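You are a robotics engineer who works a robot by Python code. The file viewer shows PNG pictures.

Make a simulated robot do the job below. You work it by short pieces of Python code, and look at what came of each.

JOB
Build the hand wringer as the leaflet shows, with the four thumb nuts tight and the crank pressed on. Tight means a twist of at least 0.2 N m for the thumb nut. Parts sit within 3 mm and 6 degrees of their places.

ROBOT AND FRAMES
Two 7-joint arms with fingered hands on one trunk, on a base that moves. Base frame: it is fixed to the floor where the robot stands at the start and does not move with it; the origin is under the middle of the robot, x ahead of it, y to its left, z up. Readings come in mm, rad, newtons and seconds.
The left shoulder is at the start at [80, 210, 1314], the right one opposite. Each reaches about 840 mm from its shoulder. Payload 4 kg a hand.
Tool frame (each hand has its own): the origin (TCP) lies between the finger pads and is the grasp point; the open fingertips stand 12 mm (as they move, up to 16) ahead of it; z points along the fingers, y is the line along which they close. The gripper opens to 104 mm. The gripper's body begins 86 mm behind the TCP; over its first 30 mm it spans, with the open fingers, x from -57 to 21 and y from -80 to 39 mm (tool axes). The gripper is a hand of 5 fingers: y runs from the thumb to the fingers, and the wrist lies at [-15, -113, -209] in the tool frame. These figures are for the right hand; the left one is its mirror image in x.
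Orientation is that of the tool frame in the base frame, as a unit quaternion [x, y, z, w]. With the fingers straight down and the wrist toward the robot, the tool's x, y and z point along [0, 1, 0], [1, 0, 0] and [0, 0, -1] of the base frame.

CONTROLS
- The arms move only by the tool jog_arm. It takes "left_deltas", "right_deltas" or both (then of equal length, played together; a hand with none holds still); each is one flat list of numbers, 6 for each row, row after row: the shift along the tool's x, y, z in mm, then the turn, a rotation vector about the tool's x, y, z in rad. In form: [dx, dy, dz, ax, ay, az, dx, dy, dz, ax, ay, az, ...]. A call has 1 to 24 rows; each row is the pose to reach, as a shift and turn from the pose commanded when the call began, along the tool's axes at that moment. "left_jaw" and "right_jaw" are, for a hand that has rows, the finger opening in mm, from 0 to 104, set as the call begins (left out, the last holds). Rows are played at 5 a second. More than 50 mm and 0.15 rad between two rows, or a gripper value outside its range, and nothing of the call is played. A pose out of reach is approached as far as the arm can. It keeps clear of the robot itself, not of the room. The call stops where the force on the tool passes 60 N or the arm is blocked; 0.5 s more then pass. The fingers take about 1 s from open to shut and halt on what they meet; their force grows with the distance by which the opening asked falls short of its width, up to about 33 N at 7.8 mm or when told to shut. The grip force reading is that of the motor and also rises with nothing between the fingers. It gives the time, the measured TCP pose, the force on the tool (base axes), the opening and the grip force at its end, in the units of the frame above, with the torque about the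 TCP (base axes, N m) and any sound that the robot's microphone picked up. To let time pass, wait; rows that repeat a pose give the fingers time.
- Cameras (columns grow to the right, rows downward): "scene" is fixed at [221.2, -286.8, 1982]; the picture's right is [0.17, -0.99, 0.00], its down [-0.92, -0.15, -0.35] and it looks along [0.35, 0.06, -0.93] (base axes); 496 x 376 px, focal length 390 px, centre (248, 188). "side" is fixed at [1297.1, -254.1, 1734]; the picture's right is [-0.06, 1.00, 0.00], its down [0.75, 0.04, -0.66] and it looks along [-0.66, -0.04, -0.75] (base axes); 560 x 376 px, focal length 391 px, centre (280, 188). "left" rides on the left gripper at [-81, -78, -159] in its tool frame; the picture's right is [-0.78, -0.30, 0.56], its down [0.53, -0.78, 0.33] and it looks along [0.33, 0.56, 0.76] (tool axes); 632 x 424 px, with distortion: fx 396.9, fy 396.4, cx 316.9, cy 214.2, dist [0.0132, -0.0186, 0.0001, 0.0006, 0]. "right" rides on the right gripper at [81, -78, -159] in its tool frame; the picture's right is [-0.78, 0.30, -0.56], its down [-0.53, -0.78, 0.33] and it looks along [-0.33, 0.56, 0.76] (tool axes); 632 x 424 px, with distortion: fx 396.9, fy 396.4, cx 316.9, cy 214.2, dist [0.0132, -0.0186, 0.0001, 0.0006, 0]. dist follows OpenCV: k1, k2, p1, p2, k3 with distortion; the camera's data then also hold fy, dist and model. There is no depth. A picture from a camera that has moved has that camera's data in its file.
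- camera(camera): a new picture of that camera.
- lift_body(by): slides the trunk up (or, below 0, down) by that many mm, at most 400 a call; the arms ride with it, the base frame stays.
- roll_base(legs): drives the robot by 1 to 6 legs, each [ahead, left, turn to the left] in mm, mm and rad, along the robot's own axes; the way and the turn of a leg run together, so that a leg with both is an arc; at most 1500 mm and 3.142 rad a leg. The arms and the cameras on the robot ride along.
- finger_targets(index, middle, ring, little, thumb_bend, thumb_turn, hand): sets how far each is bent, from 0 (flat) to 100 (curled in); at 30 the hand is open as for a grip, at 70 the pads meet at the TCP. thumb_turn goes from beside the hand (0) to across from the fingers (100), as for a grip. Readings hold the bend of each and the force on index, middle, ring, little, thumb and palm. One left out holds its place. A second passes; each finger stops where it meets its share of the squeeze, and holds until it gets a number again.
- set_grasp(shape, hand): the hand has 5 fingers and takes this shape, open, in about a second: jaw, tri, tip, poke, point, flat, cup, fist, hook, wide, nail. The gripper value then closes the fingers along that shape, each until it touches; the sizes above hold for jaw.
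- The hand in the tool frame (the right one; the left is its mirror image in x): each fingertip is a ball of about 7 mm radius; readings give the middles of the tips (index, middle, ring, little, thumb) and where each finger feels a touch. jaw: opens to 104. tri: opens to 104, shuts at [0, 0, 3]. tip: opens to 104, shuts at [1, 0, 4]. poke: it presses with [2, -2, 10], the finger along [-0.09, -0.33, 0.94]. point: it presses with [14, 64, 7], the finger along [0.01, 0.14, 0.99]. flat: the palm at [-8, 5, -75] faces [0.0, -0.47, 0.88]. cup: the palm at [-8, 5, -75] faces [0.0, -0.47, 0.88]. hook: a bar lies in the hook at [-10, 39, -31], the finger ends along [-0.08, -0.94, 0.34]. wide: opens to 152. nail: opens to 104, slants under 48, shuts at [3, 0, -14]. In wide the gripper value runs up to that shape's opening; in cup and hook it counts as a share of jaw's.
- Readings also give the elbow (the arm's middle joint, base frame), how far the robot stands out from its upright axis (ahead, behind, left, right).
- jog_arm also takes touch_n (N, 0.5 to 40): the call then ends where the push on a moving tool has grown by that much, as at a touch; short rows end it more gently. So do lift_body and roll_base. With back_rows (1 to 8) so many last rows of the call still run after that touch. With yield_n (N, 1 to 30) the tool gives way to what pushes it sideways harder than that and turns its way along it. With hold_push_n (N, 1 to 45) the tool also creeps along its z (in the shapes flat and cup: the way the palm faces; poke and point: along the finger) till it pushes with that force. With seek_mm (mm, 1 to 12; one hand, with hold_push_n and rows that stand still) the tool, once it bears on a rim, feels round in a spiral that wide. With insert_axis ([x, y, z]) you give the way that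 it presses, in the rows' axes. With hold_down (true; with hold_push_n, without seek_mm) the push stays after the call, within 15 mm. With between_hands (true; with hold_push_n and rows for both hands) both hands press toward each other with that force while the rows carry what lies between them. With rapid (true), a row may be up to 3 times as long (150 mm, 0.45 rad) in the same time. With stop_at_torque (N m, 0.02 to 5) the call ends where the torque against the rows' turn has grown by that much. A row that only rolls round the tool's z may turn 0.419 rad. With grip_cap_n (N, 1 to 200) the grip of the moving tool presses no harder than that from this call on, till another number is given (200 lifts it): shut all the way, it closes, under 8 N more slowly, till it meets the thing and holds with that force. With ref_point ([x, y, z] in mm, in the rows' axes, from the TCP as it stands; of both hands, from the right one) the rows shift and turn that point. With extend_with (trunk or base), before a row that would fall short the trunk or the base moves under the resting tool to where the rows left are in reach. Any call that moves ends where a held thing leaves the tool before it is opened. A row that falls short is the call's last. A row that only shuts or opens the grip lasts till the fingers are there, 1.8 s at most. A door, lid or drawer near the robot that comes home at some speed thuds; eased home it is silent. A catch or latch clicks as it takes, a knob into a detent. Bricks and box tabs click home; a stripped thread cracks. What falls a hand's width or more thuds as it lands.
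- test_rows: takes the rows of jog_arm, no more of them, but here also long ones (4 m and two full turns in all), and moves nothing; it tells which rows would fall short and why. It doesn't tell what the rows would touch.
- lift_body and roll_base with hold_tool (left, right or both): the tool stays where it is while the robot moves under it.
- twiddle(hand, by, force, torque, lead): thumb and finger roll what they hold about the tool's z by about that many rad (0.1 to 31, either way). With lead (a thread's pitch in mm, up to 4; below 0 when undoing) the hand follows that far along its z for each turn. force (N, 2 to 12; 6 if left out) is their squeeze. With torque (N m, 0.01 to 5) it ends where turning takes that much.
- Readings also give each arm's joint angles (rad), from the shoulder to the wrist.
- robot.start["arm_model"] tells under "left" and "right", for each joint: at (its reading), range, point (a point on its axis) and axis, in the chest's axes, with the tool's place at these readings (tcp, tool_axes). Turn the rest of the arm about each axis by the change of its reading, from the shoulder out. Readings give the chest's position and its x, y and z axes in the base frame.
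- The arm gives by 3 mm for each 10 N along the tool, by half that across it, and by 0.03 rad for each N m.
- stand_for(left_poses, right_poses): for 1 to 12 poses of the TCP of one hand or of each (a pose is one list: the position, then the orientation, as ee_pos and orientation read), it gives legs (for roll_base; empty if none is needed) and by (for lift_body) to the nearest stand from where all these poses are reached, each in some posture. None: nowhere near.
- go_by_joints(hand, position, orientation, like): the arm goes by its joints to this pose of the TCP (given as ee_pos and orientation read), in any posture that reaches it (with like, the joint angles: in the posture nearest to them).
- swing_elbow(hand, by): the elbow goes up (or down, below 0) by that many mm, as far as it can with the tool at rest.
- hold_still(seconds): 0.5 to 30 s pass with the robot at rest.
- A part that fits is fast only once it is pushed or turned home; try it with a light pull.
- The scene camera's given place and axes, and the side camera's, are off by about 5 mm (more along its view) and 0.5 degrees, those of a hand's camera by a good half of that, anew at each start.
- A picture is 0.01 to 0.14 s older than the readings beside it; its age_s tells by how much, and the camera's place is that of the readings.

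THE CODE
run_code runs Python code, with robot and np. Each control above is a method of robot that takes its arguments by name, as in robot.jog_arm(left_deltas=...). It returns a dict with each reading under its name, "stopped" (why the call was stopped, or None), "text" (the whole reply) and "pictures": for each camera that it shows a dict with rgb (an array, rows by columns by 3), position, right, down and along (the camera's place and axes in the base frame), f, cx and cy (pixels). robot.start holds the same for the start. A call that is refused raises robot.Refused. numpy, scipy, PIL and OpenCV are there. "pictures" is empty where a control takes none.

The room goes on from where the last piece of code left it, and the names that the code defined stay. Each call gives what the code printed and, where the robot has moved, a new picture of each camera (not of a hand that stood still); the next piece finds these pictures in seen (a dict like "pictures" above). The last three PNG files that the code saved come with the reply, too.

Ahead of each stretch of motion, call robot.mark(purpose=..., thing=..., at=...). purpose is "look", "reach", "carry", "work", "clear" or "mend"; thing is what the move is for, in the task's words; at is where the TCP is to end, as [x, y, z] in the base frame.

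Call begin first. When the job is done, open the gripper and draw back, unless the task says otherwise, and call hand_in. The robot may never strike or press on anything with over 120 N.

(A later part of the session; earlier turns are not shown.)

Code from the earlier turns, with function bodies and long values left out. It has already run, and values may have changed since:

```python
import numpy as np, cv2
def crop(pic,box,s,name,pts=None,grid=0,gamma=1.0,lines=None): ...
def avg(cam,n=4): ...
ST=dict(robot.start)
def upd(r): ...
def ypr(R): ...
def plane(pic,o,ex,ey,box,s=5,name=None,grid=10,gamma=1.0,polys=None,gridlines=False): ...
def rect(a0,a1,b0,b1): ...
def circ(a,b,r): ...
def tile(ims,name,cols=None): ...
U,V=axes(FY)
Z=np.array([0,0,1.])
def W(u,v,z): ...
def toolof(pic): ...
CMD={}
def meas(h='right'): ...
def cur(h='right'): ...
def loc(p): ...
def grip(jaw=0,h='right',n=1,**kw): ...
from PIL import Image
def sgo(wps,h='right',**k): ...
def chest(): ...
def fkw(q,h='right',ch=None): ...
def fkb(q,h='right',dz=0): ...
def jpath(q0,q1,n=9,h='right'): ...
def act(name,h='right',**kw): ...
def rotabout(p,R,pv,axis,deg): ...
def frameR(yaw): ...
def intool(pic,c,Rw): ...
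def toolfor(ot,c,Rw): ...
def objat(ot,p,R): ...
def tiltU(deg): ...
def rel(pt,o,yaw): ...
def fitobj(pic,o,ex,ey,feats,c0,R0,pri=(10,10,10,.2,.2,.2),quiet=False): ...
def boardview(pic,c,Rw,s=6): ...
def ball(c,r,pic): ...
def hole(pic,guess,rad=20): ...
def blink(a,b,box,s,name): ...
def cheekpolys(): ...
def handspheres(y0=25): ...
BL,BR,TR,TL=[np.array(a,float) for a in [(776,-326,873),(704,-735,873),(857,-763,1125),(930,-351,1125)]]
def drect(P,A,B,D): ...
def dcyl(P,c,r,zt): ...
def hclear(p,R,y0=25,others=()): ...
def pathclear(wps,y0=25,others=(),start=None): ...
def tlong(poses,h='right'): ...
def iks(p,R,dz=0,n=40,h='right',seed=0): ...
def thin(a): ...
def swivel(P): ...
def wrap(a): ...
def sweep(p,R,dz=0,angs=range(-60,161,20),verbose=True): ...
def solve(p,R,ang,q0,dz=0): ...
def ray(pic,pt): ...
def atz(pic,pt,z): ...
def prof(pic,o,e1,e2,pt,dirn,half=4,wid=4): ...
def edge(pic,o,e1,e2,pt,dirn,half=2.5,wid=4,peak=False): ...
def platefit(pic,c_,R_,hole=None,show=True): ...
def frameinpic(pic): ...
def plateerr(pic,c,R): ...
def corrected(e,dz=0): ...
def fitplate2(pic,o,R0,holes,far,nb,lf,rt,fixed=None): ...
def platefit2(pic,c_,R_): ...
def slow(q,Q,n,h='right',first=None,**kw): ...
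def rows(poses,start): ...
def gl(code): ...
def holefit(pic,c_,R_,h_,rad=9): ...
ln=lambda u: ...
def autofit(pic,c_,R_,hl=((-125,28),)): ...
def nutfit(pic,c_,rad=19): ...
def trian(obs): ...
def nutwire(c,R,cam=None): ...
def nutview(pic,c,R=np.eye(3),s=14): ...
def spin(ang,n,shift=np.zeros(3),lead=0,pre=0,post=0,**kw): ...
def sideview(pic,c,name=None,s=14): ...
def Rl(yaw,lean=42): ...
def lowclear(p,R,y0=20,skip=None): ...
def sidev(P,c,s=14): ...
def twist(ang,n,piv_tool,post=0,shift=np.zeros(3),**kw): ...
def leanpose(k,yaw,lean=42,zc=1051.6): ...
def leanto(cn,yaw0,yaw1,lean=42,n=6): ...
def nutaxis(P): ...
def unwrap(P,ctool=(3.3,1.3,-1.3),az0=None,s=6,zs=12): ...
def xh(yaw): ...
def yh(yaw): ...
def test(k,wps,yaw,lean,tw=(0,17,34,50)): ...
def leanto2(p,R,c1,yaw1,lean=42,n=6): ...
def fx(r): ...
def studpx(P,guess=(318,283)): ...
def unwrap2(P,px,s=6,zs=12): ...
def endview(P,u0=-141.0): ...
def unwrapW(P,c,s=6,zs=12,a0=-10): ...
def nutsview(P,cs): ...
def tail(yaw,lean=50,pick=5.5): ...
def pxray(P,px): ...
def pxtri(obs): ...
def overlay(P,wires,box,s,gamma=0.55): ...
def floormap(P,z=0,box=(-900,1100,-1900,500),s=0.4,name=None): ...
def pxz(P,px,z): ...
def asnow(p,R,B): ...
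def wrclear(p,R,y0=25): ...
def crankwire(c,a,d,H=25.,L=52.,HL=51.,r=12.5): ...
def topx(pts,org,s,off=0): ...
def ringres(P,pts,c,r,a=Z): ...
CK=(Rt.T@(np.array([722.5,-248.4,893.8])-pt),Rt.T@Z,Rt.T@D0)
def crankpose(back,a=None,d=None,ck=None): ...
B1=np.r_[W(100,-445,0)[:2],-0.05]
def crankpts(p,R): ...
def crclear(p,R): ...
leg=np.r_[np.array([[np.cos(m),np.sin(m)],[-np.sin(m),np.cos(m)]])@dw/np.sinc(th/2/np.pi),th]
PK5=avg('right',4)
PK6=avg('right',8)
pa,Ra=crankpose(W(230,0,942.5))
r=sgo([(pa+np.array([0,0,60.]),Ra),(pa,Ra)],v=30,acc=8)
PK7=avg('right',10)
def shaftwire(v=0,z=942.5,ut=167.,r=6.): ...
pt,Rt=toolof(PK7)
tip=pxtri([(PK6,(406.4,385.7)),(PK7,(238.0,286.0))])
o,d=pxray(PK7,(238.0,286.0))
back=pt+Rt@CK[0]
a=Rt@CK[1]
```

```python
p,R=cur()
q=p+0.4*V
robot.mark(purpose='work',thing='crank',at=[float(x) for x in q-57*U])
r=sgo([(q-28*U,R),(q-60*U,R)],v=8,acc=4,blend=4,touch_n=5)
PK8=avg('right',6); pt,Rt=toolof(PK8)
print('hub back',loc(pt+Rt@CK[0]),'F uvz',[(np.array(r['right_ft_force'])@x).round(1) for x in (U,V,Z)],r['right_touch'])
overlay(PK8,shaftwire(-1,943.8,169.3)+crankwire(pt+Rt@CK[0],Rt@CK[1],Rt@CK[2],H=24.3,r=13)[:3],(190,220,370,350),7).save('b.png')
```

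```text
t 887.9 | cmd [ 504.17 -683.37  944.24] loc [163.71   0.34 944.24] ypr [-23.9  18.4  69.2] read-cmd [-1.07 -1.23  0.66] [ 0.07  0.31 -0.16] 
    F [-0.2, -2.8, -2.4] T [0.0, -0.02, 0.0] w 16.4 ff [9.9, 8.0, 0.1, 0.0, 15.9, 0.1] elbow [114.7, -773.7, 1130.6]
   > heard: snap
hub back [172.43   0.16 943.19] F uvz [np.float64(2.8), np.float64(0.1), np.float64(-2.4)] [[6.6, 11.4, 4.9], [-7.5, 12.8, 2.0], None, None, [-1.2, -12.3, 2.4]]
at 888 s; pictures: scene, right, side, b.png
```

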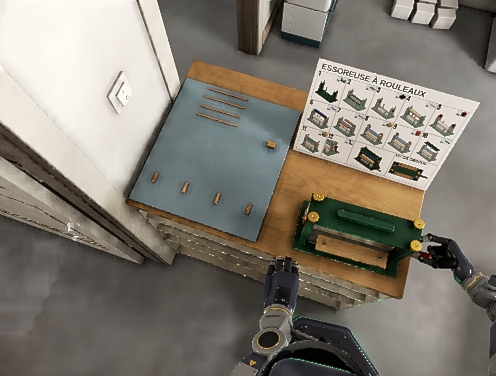

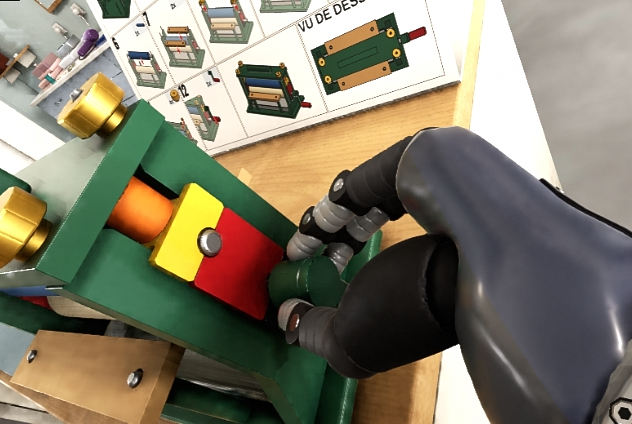

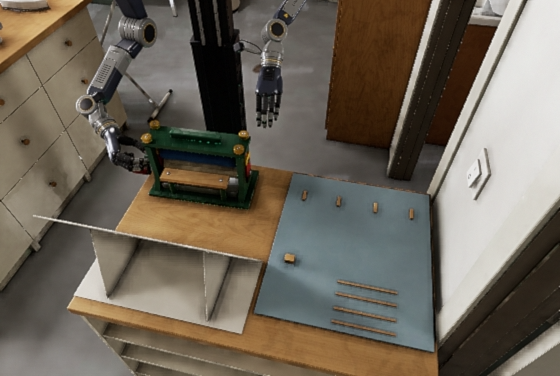

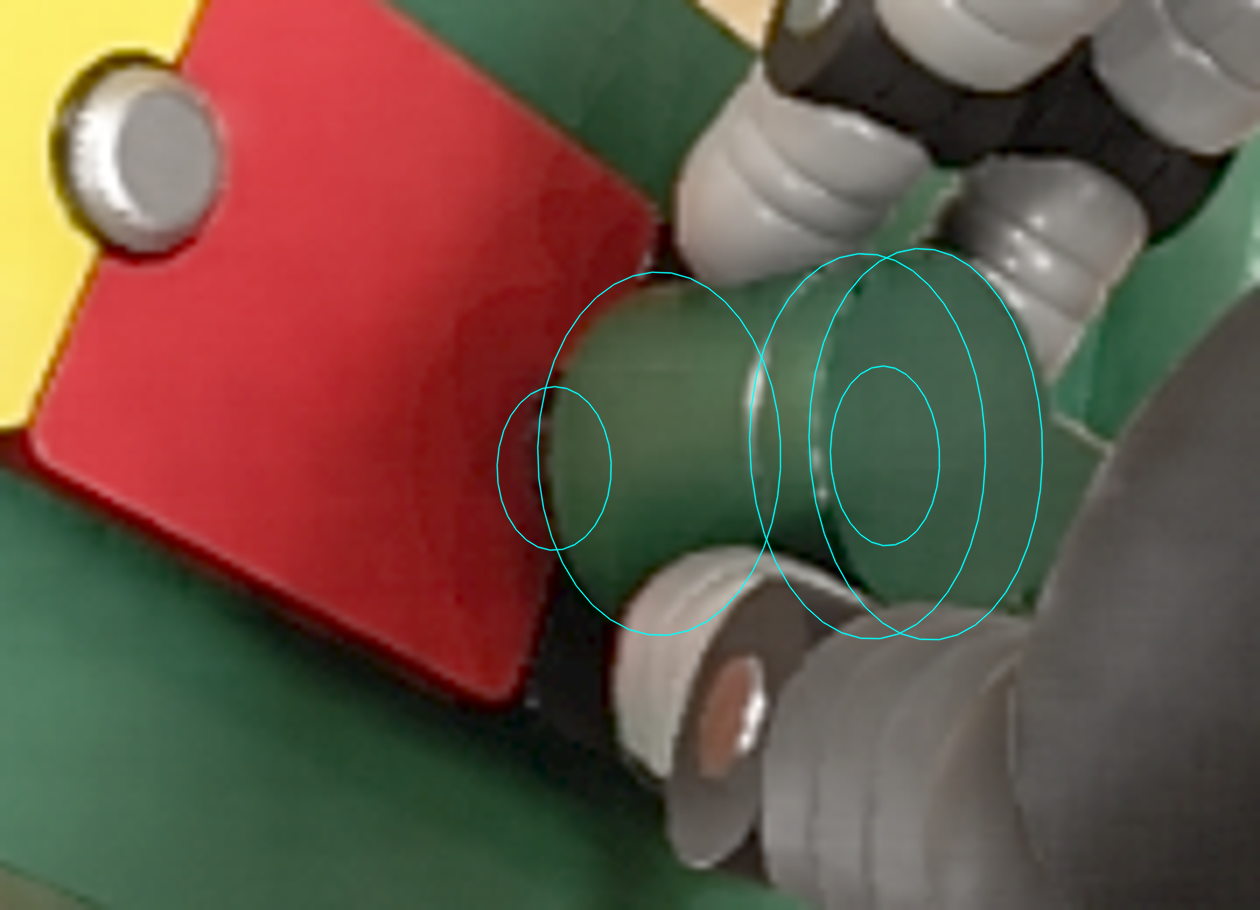

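```python
def fuvz(r): return [float((np.array(r['right_ft_force'])@x).round(1)) for x in (U,V,Z)]
p,R=cur()
r=sgo([(p-5.5*U-0.4*Z,R)],v=2,acc=2,touch_n=11)
PK9=avg('right',6); pt,Rt=toolof(PK9); print('pushed',loc(pt+Rt@CK[0]),fuvz(r),r['right_touch'])
p,R=cur()
r=sgo([(W(163.7+4.5,0.34,943.8),R)],v=2.5,acc=2)
PK10=avg('right',6); pt,Rt=toolof(PK10); print('pulled',loc(pt+Rt@CK[0]),fuvz(r),r['right_touch'])
tile([overlay(P,[],(190,220,370,350),4) for P in (PK8,PK9,PK10)],'t.png')
blink(PK9,PK10,(190,220,370,350),6,'b.png')
```

```text
t 888.7 | cmd [ 504.81 -677.91  943.84] loc [158.21   0.34 943.84] ypr [-23.9  18.4  69.2] read-cmd [-0.11 -4.69 -0.74] [ 0.16  0.25 -0.51] 
    F [-0.4, -8.5, -4.2] T [0.04, 0.03, -0.02] w 16.6 ff [10.6, 8.6, 0.0, 0.0, 16.5, 0.0] elbow [114.6, -778.0, 1132.2]
pushed [169.54   2.41 941.69] [8.5, 0.6, -4.2] [[7.4, 10.6, 6.2], [-7.9, 13.4, 2.8], None, None, [-0.9, -12.1, 2.7]]
t 890.0 | cmd [ 503.65 -687.83  943.8 ] loc [168.2    0.34 943.8 ] ypr [-23.9  18.4  69.2] read-cmd [ 0.35  3.03 -1.3 ] [ 0.13  0.15 -0.08] 
    F [1.9, 2.9, -3.1] T [0.01, -0.02, -0.05] w 16.5 ff [10.9, 7.4, 0.0, 0.0, 14.7, 0.1] elbow [113.6, -776.1, 1131.9]
pulled [172.23   0.05 942.23] [-3.1, 1.6, -3.1] [[7.7, 11.3, 4.6], [-7.5, 12.5, 3.3], None, None, [-0.8, -12.2, 3.4]]
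at 890 s; pictures: scene, side, b.png
```

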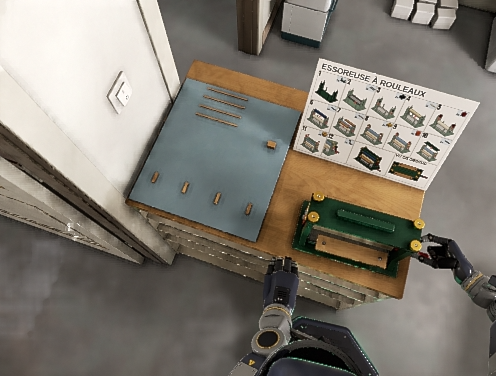

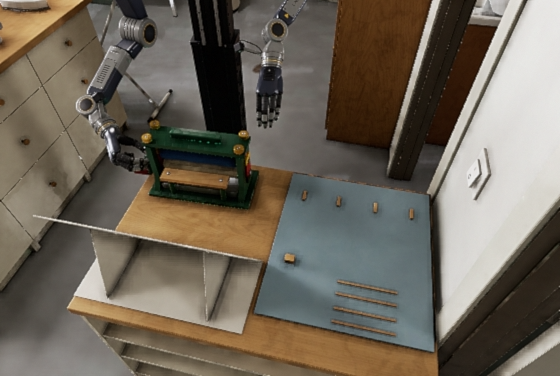

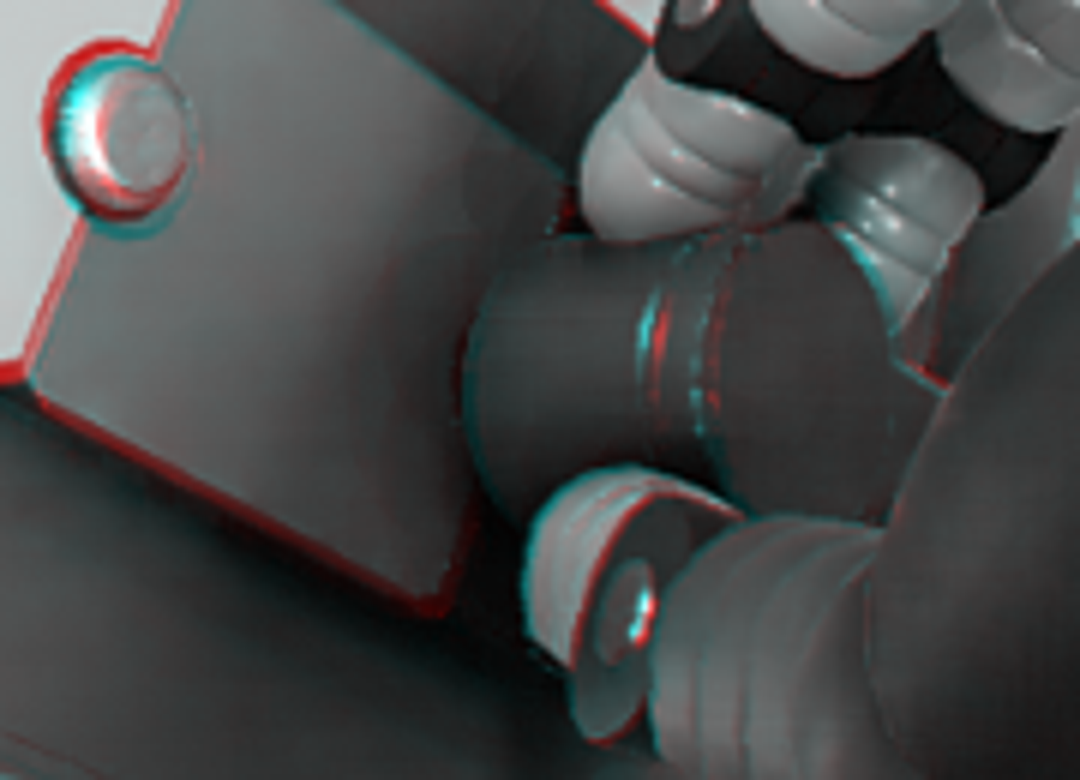

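```python
e1=(BR-BL)/np.linalg.norm(BR-BL); e2=(TL-BL); e2=e2-(e2@e1)*e1; e2/=np.linalg.norm(e2)
print(np.linalg.norm(BR-BL))
im1=plane(PK9,np.array(BL,float),e1,e2,(300,425,0,95),s=12,gamma=0.9,grid=10)
im2=plane(PK9,np.array(BL,float),e1,e2,(95,300,0,95),s=8,gamma=0.9,grid=10)
im1.save('a.png'); im2.save('b.png')
```

```text
415.2890559598218
at 890 s; pictures: a.png, b.png
```

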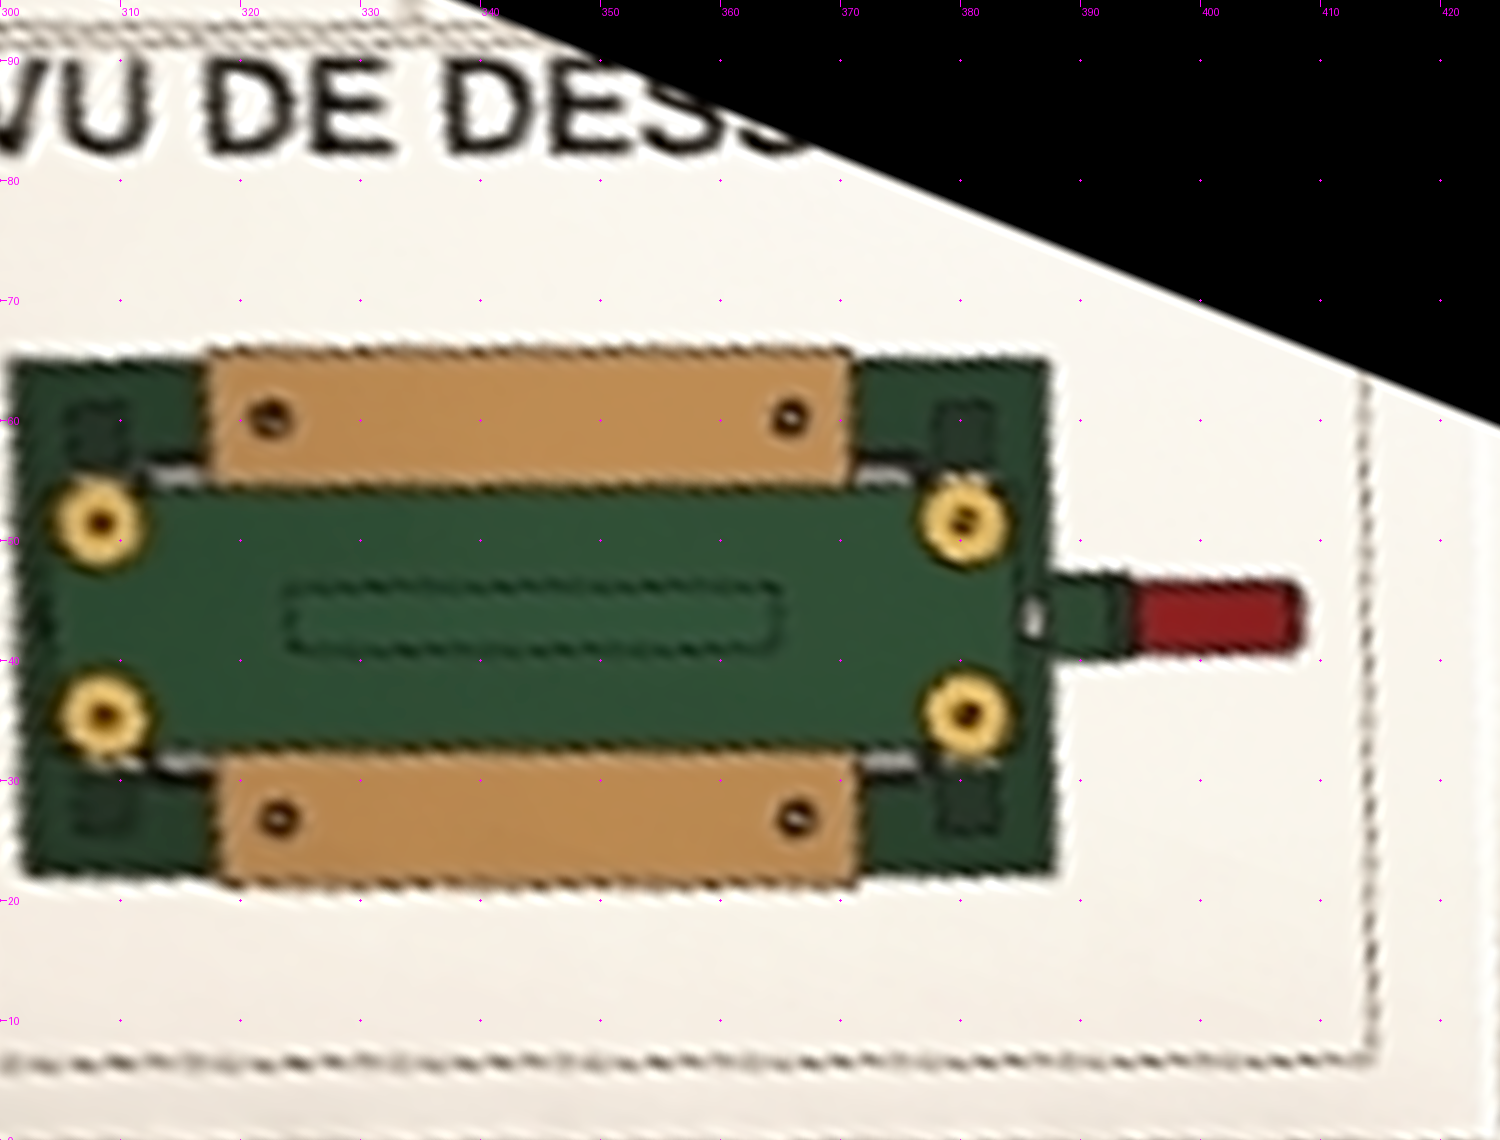

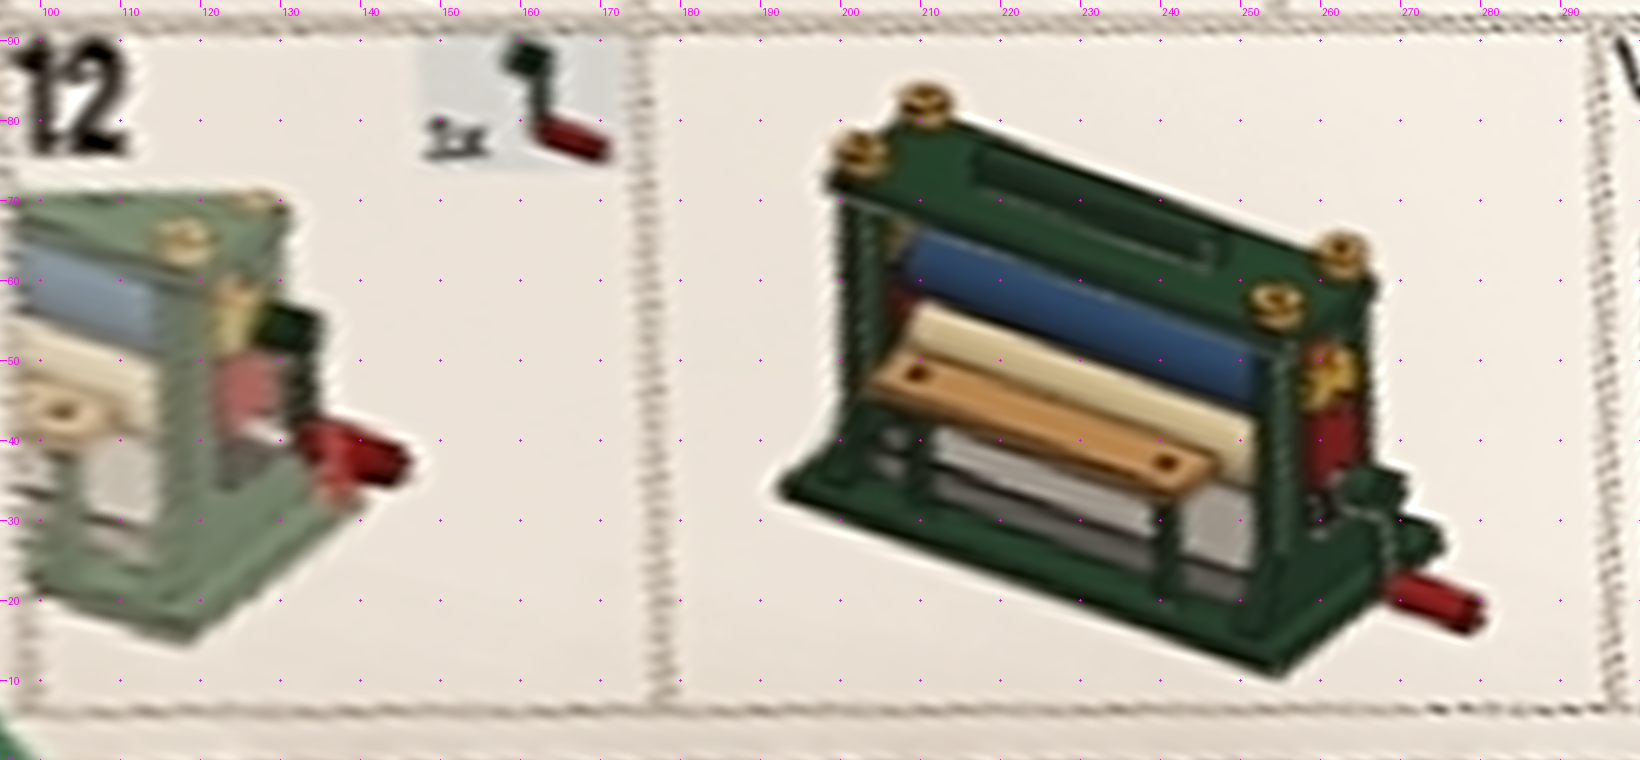

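```python
p,R=cur()
end=p+115*U+60*Z
robot.mark(purpose='clear',thing='crank',at=[float(x) for x in end])
r=grip(48,n=1); print(r['right_finger forces'],fuvz(r),r['right_grip_width'])
r=sgo([(p+30*U+18*Z,R),(end,R)],v=26,acc=8,jaw=70)
PE1=avg('right',10)
wi=crankwire(W(172.6,0,942.5),U,-Z,H=24.3,r=13)
overlay(PE1,wi,(120,200,360,424),5).save('a.png')
SC2=avg('scene',6); SS2=avg('side',6)
crop(SC2,(270,170,470,310),7,'b.png',gamma=0.7); crop(SS2,(100,100,290,230),7,'c.png',gamma=0.7)
```

```text
t 892.1 | cmd [ 503.65 -687.83  943.8 ] loc [168.2    0.34 943.8 ] ypr [-23.9  18.4  69.2] read-cmd [-1.55  2.03 -0.5 ] [-0.05  0.21 -0.13] 
    F [0.1, 0.0, 0.4] T [-0.01, 0.0, 0.02] w 47.4 ff [0.1, 0.0, 0.0, 0.0, 0.0, 0.0] elbow [113.1, -777.7, 1131.5]
    tips [[9.3, 31.3, 4.4], [-9.2, 30.8, 4.4], [-25.5, -6.4, -57.6], [-37.7, -8.4, -62.7], [-0.5, -31.7, 3.2]] [51.0, 51.0, 96.0, 97.0, 52.0, 100.0]
[0.1, 0.0, 0.0, 0.0, 0.0, 0.0] [-0.0, 0.1, 0.4] 47.4
t 894.2 | cmd [ 490.32 -802.06 1003.8 ] loc [ 283.2     0.34 1003.8 ] ypr [-23.9  18.4  69.2] read-cmd [-0.72 -0.54  1.8 ] [-0.05  0.21 -0.13] 
    F [-0.7, 0.6, -0.4] T [0.0, 0.0, 0.0] w 71.3 ff [0.0, 0.1, 0.0, 0.0, 0.1, 0.1] elbow [145.5, -790.8, 1129.7]
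at 894 s; pictures: scene, right, side, a.png, b.png, c.png
```

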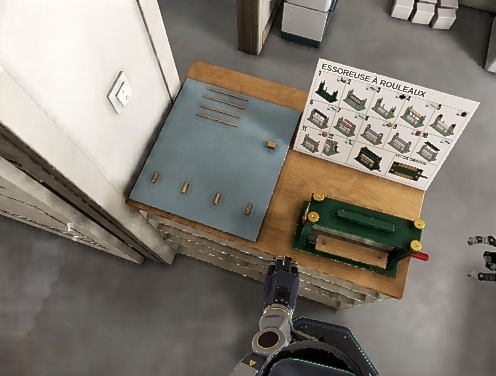

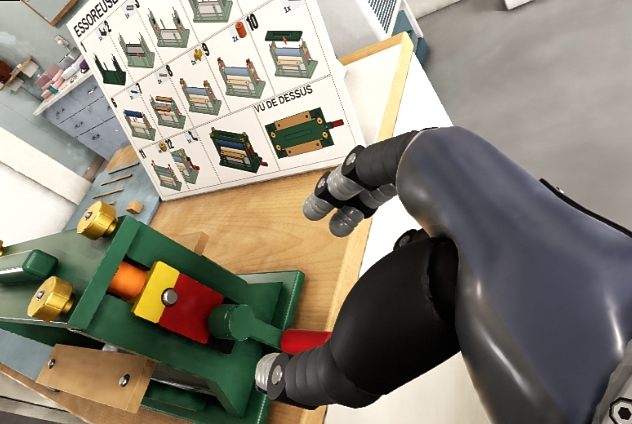

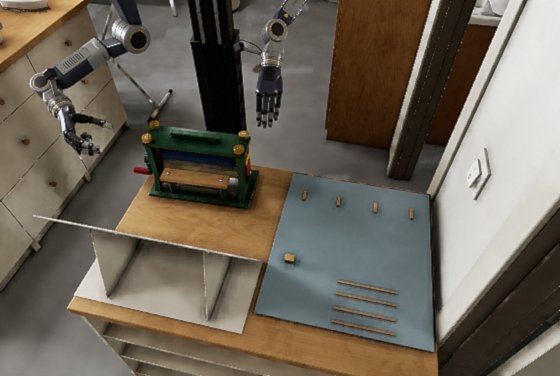

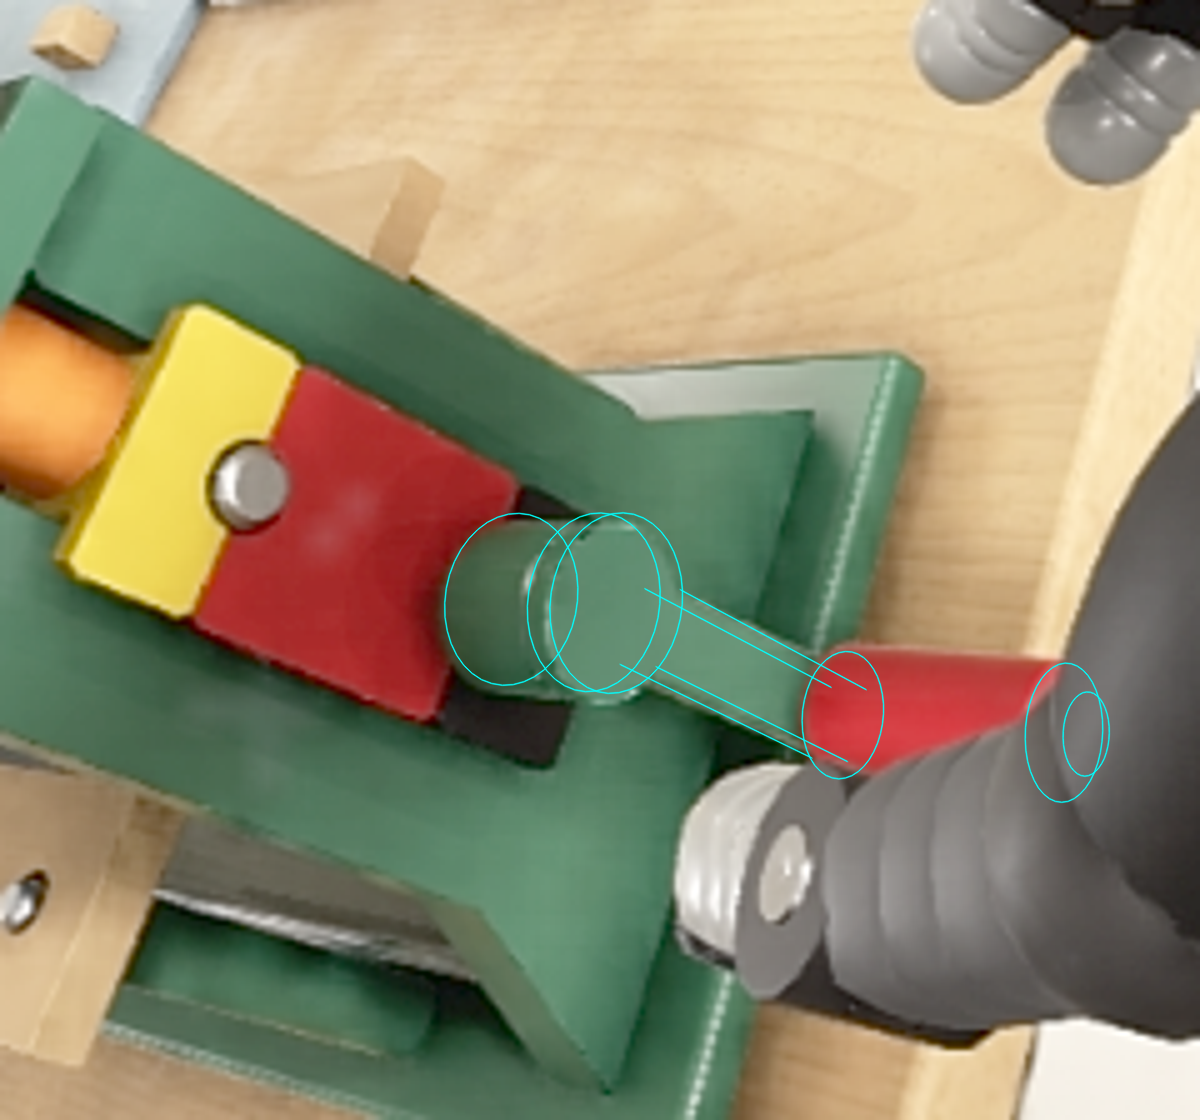

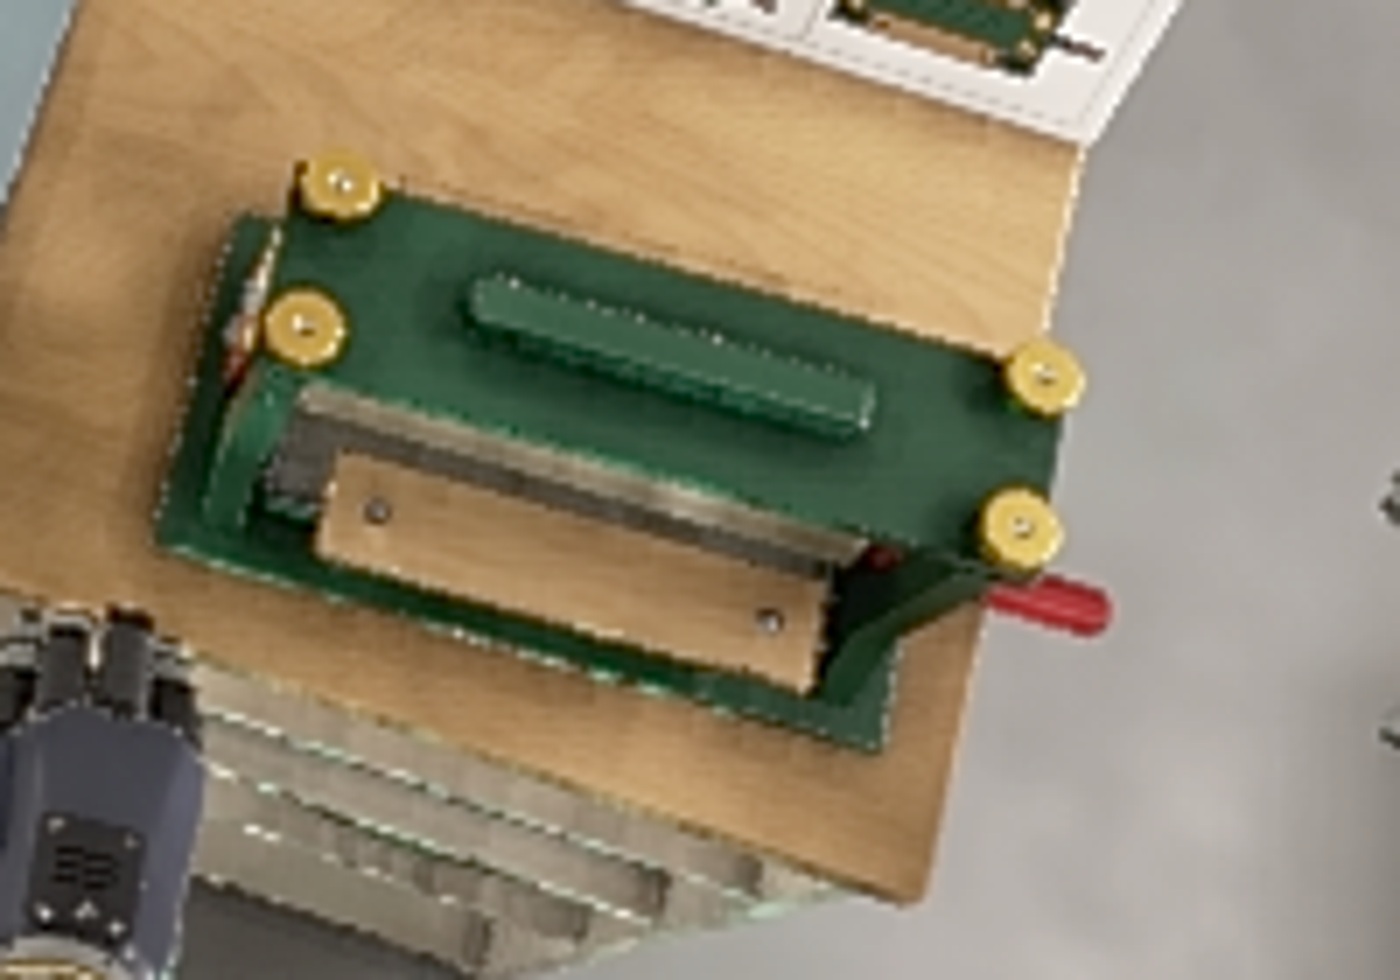

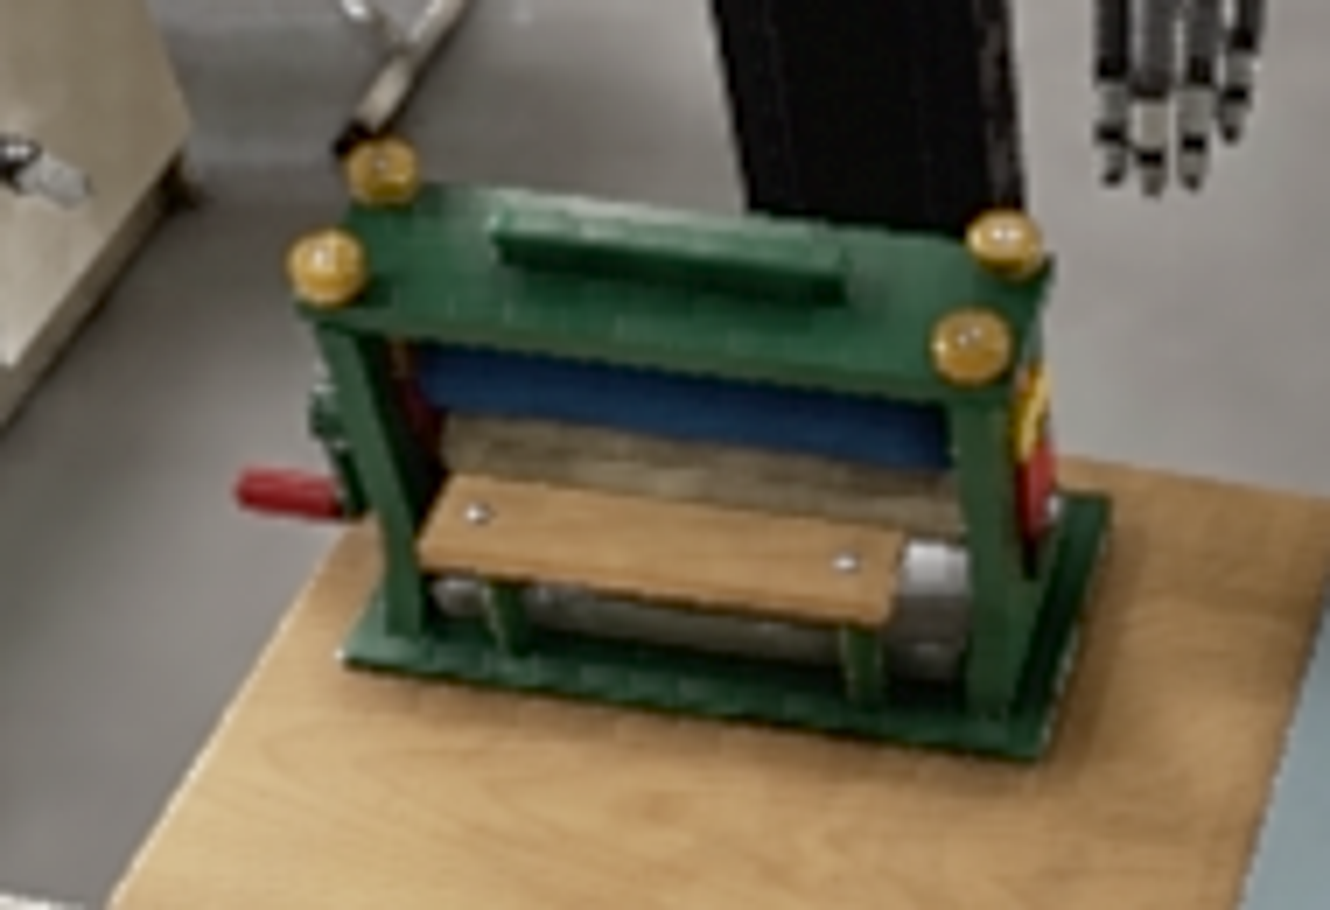

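```python
plane(PE1,W(172.6,0,942.5),V,Z,(-35,35,-65,25),s=10,gamma=0.6,grid=5,name='a.png',polys=[rect(-6,6,-50,0),circ(0,0,13)])
S0=robot.start['pictures']
def pair(a,b,s=2):
    return np.hstack([np.array(Image.fromarray(x['rgb']).resize((x['rgb'].shape[1]*s,x['rgb'].shape[0]*s),Image.BICUBIC)) for x in (a,b)])
Image.fromarray(pair(S0['scene'],SC2)).save('b.png')
blink(S0['side'],SS2,(0,60,560,376),3,'c.png')
print(ST['left_grip_width'],ST['right_grip_width'],loc(np.array(ST['left_ee_pos'])),ST['left_finger forces'],ST['right_finger forces'])
```

```text
103.7 71.3 [-141.48 -199.34  989.4 ] [0.1, 0.0, 0.0, 0.1, 0.0, 0.0] [0.0, 0.1, 0.0, 0.0, 0.1, 0.1]
at 894 s; pictures: a.png, b.png, c.png
```

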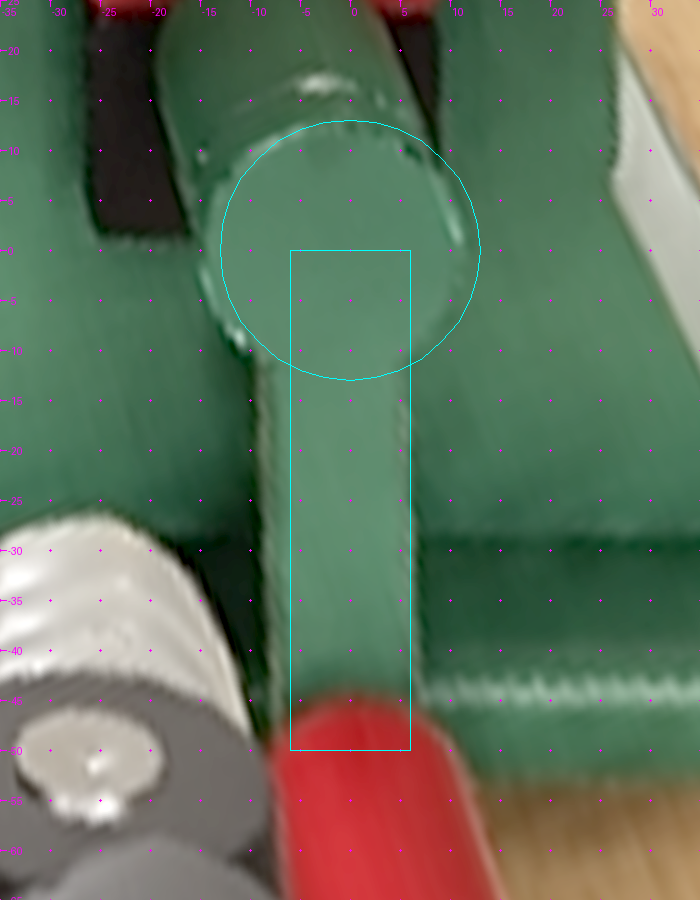

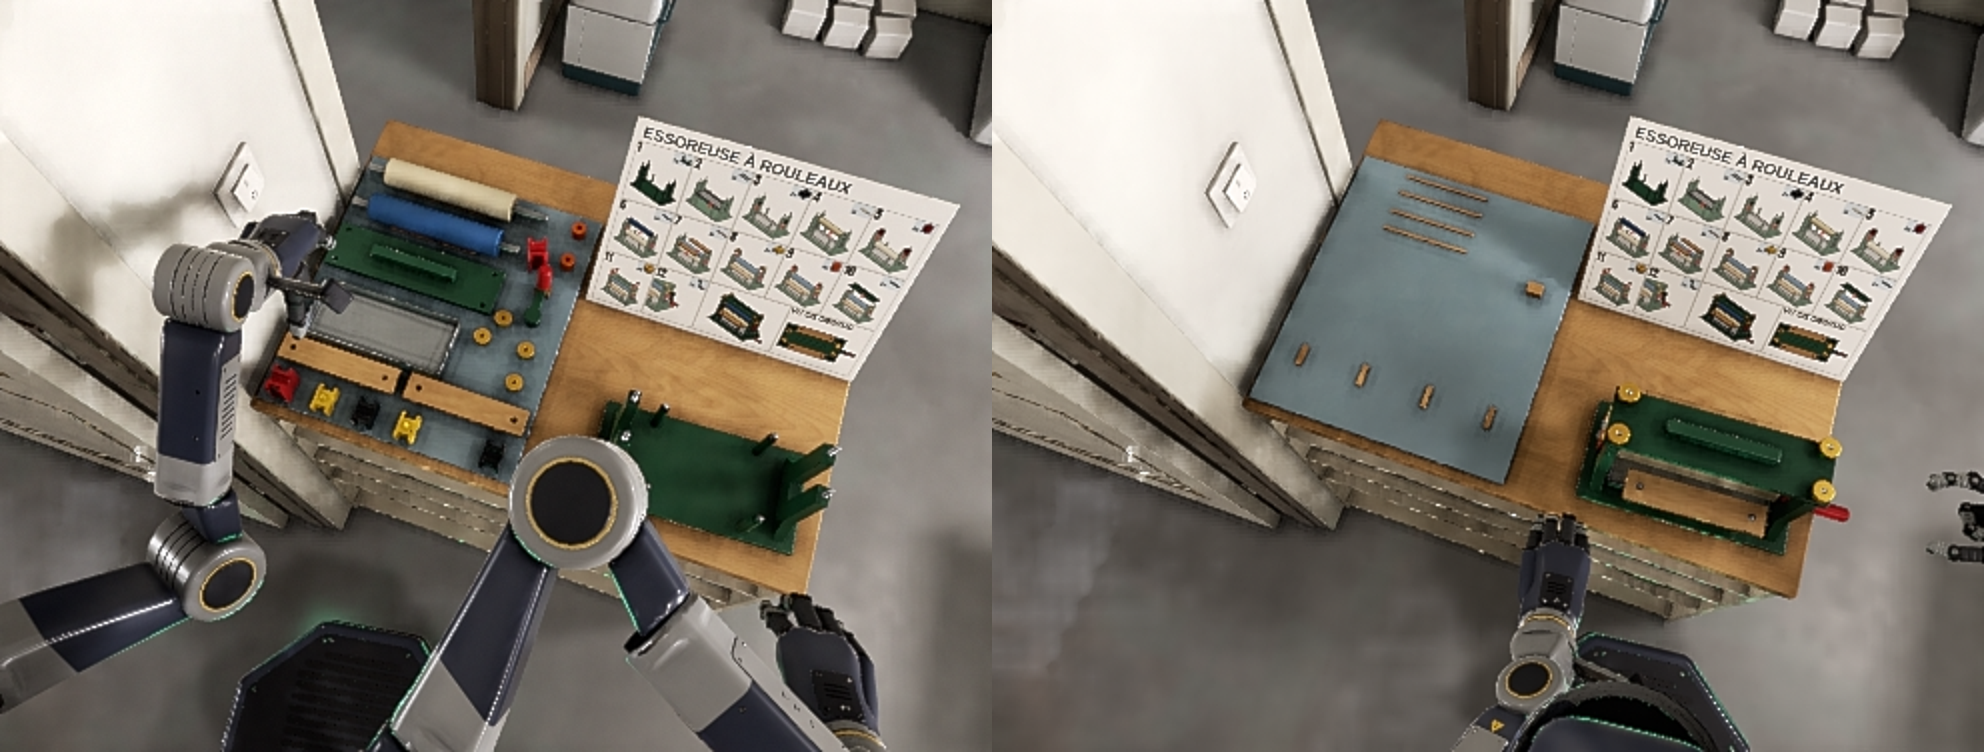

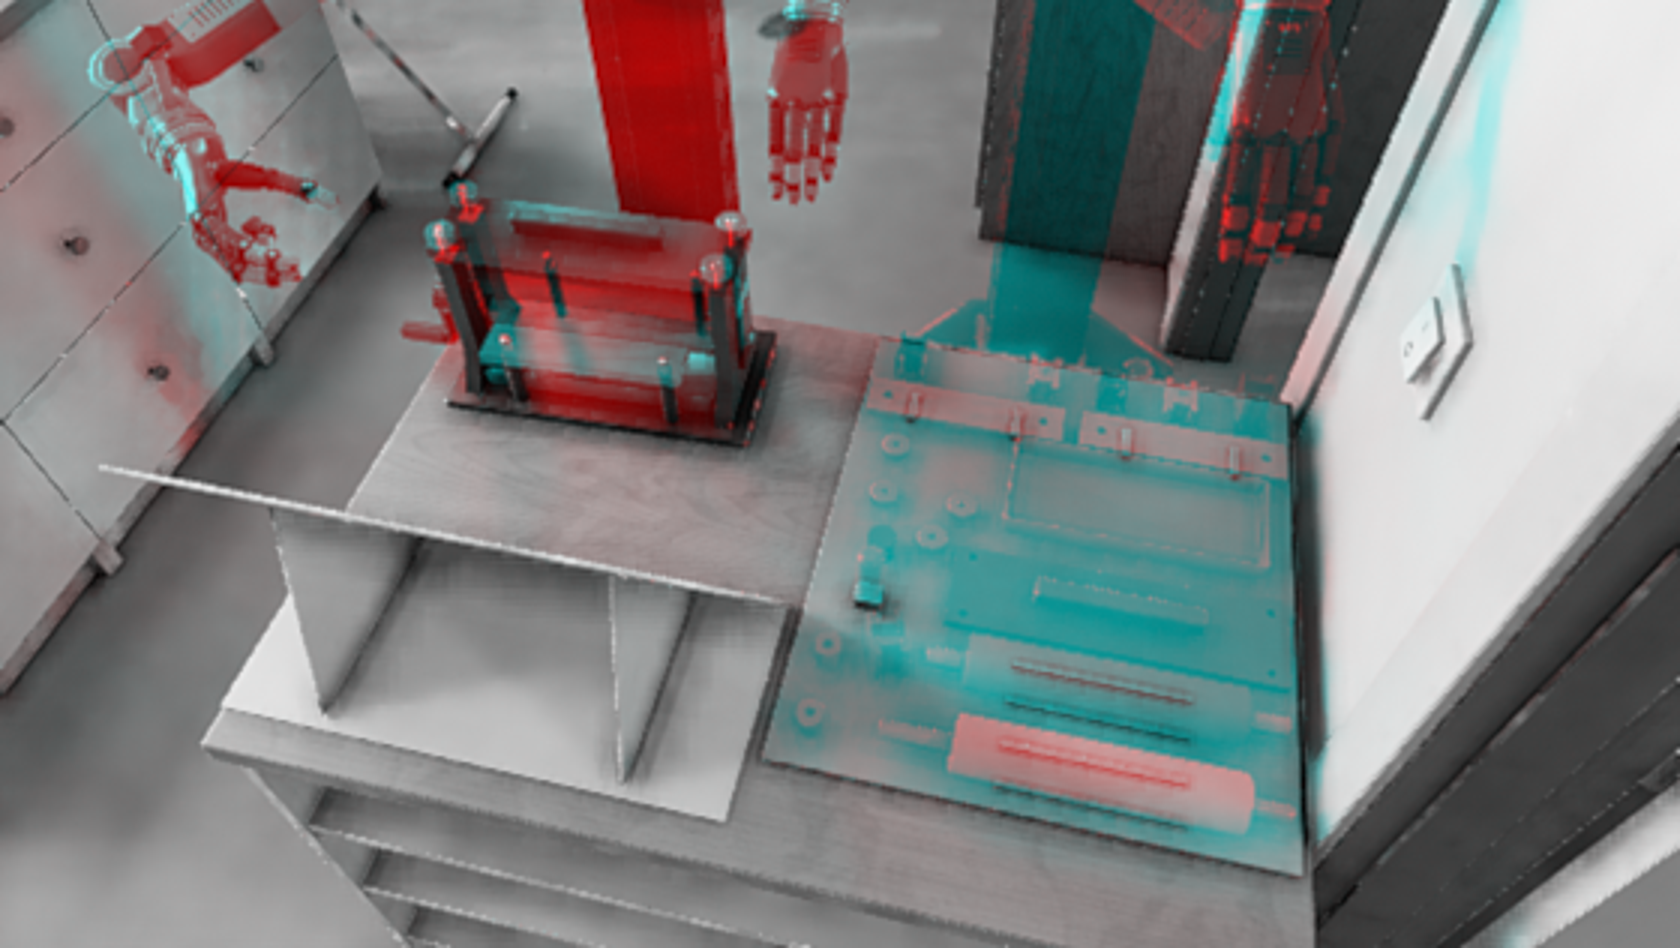

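Request:
hand_in()

```text
Handed in.
```

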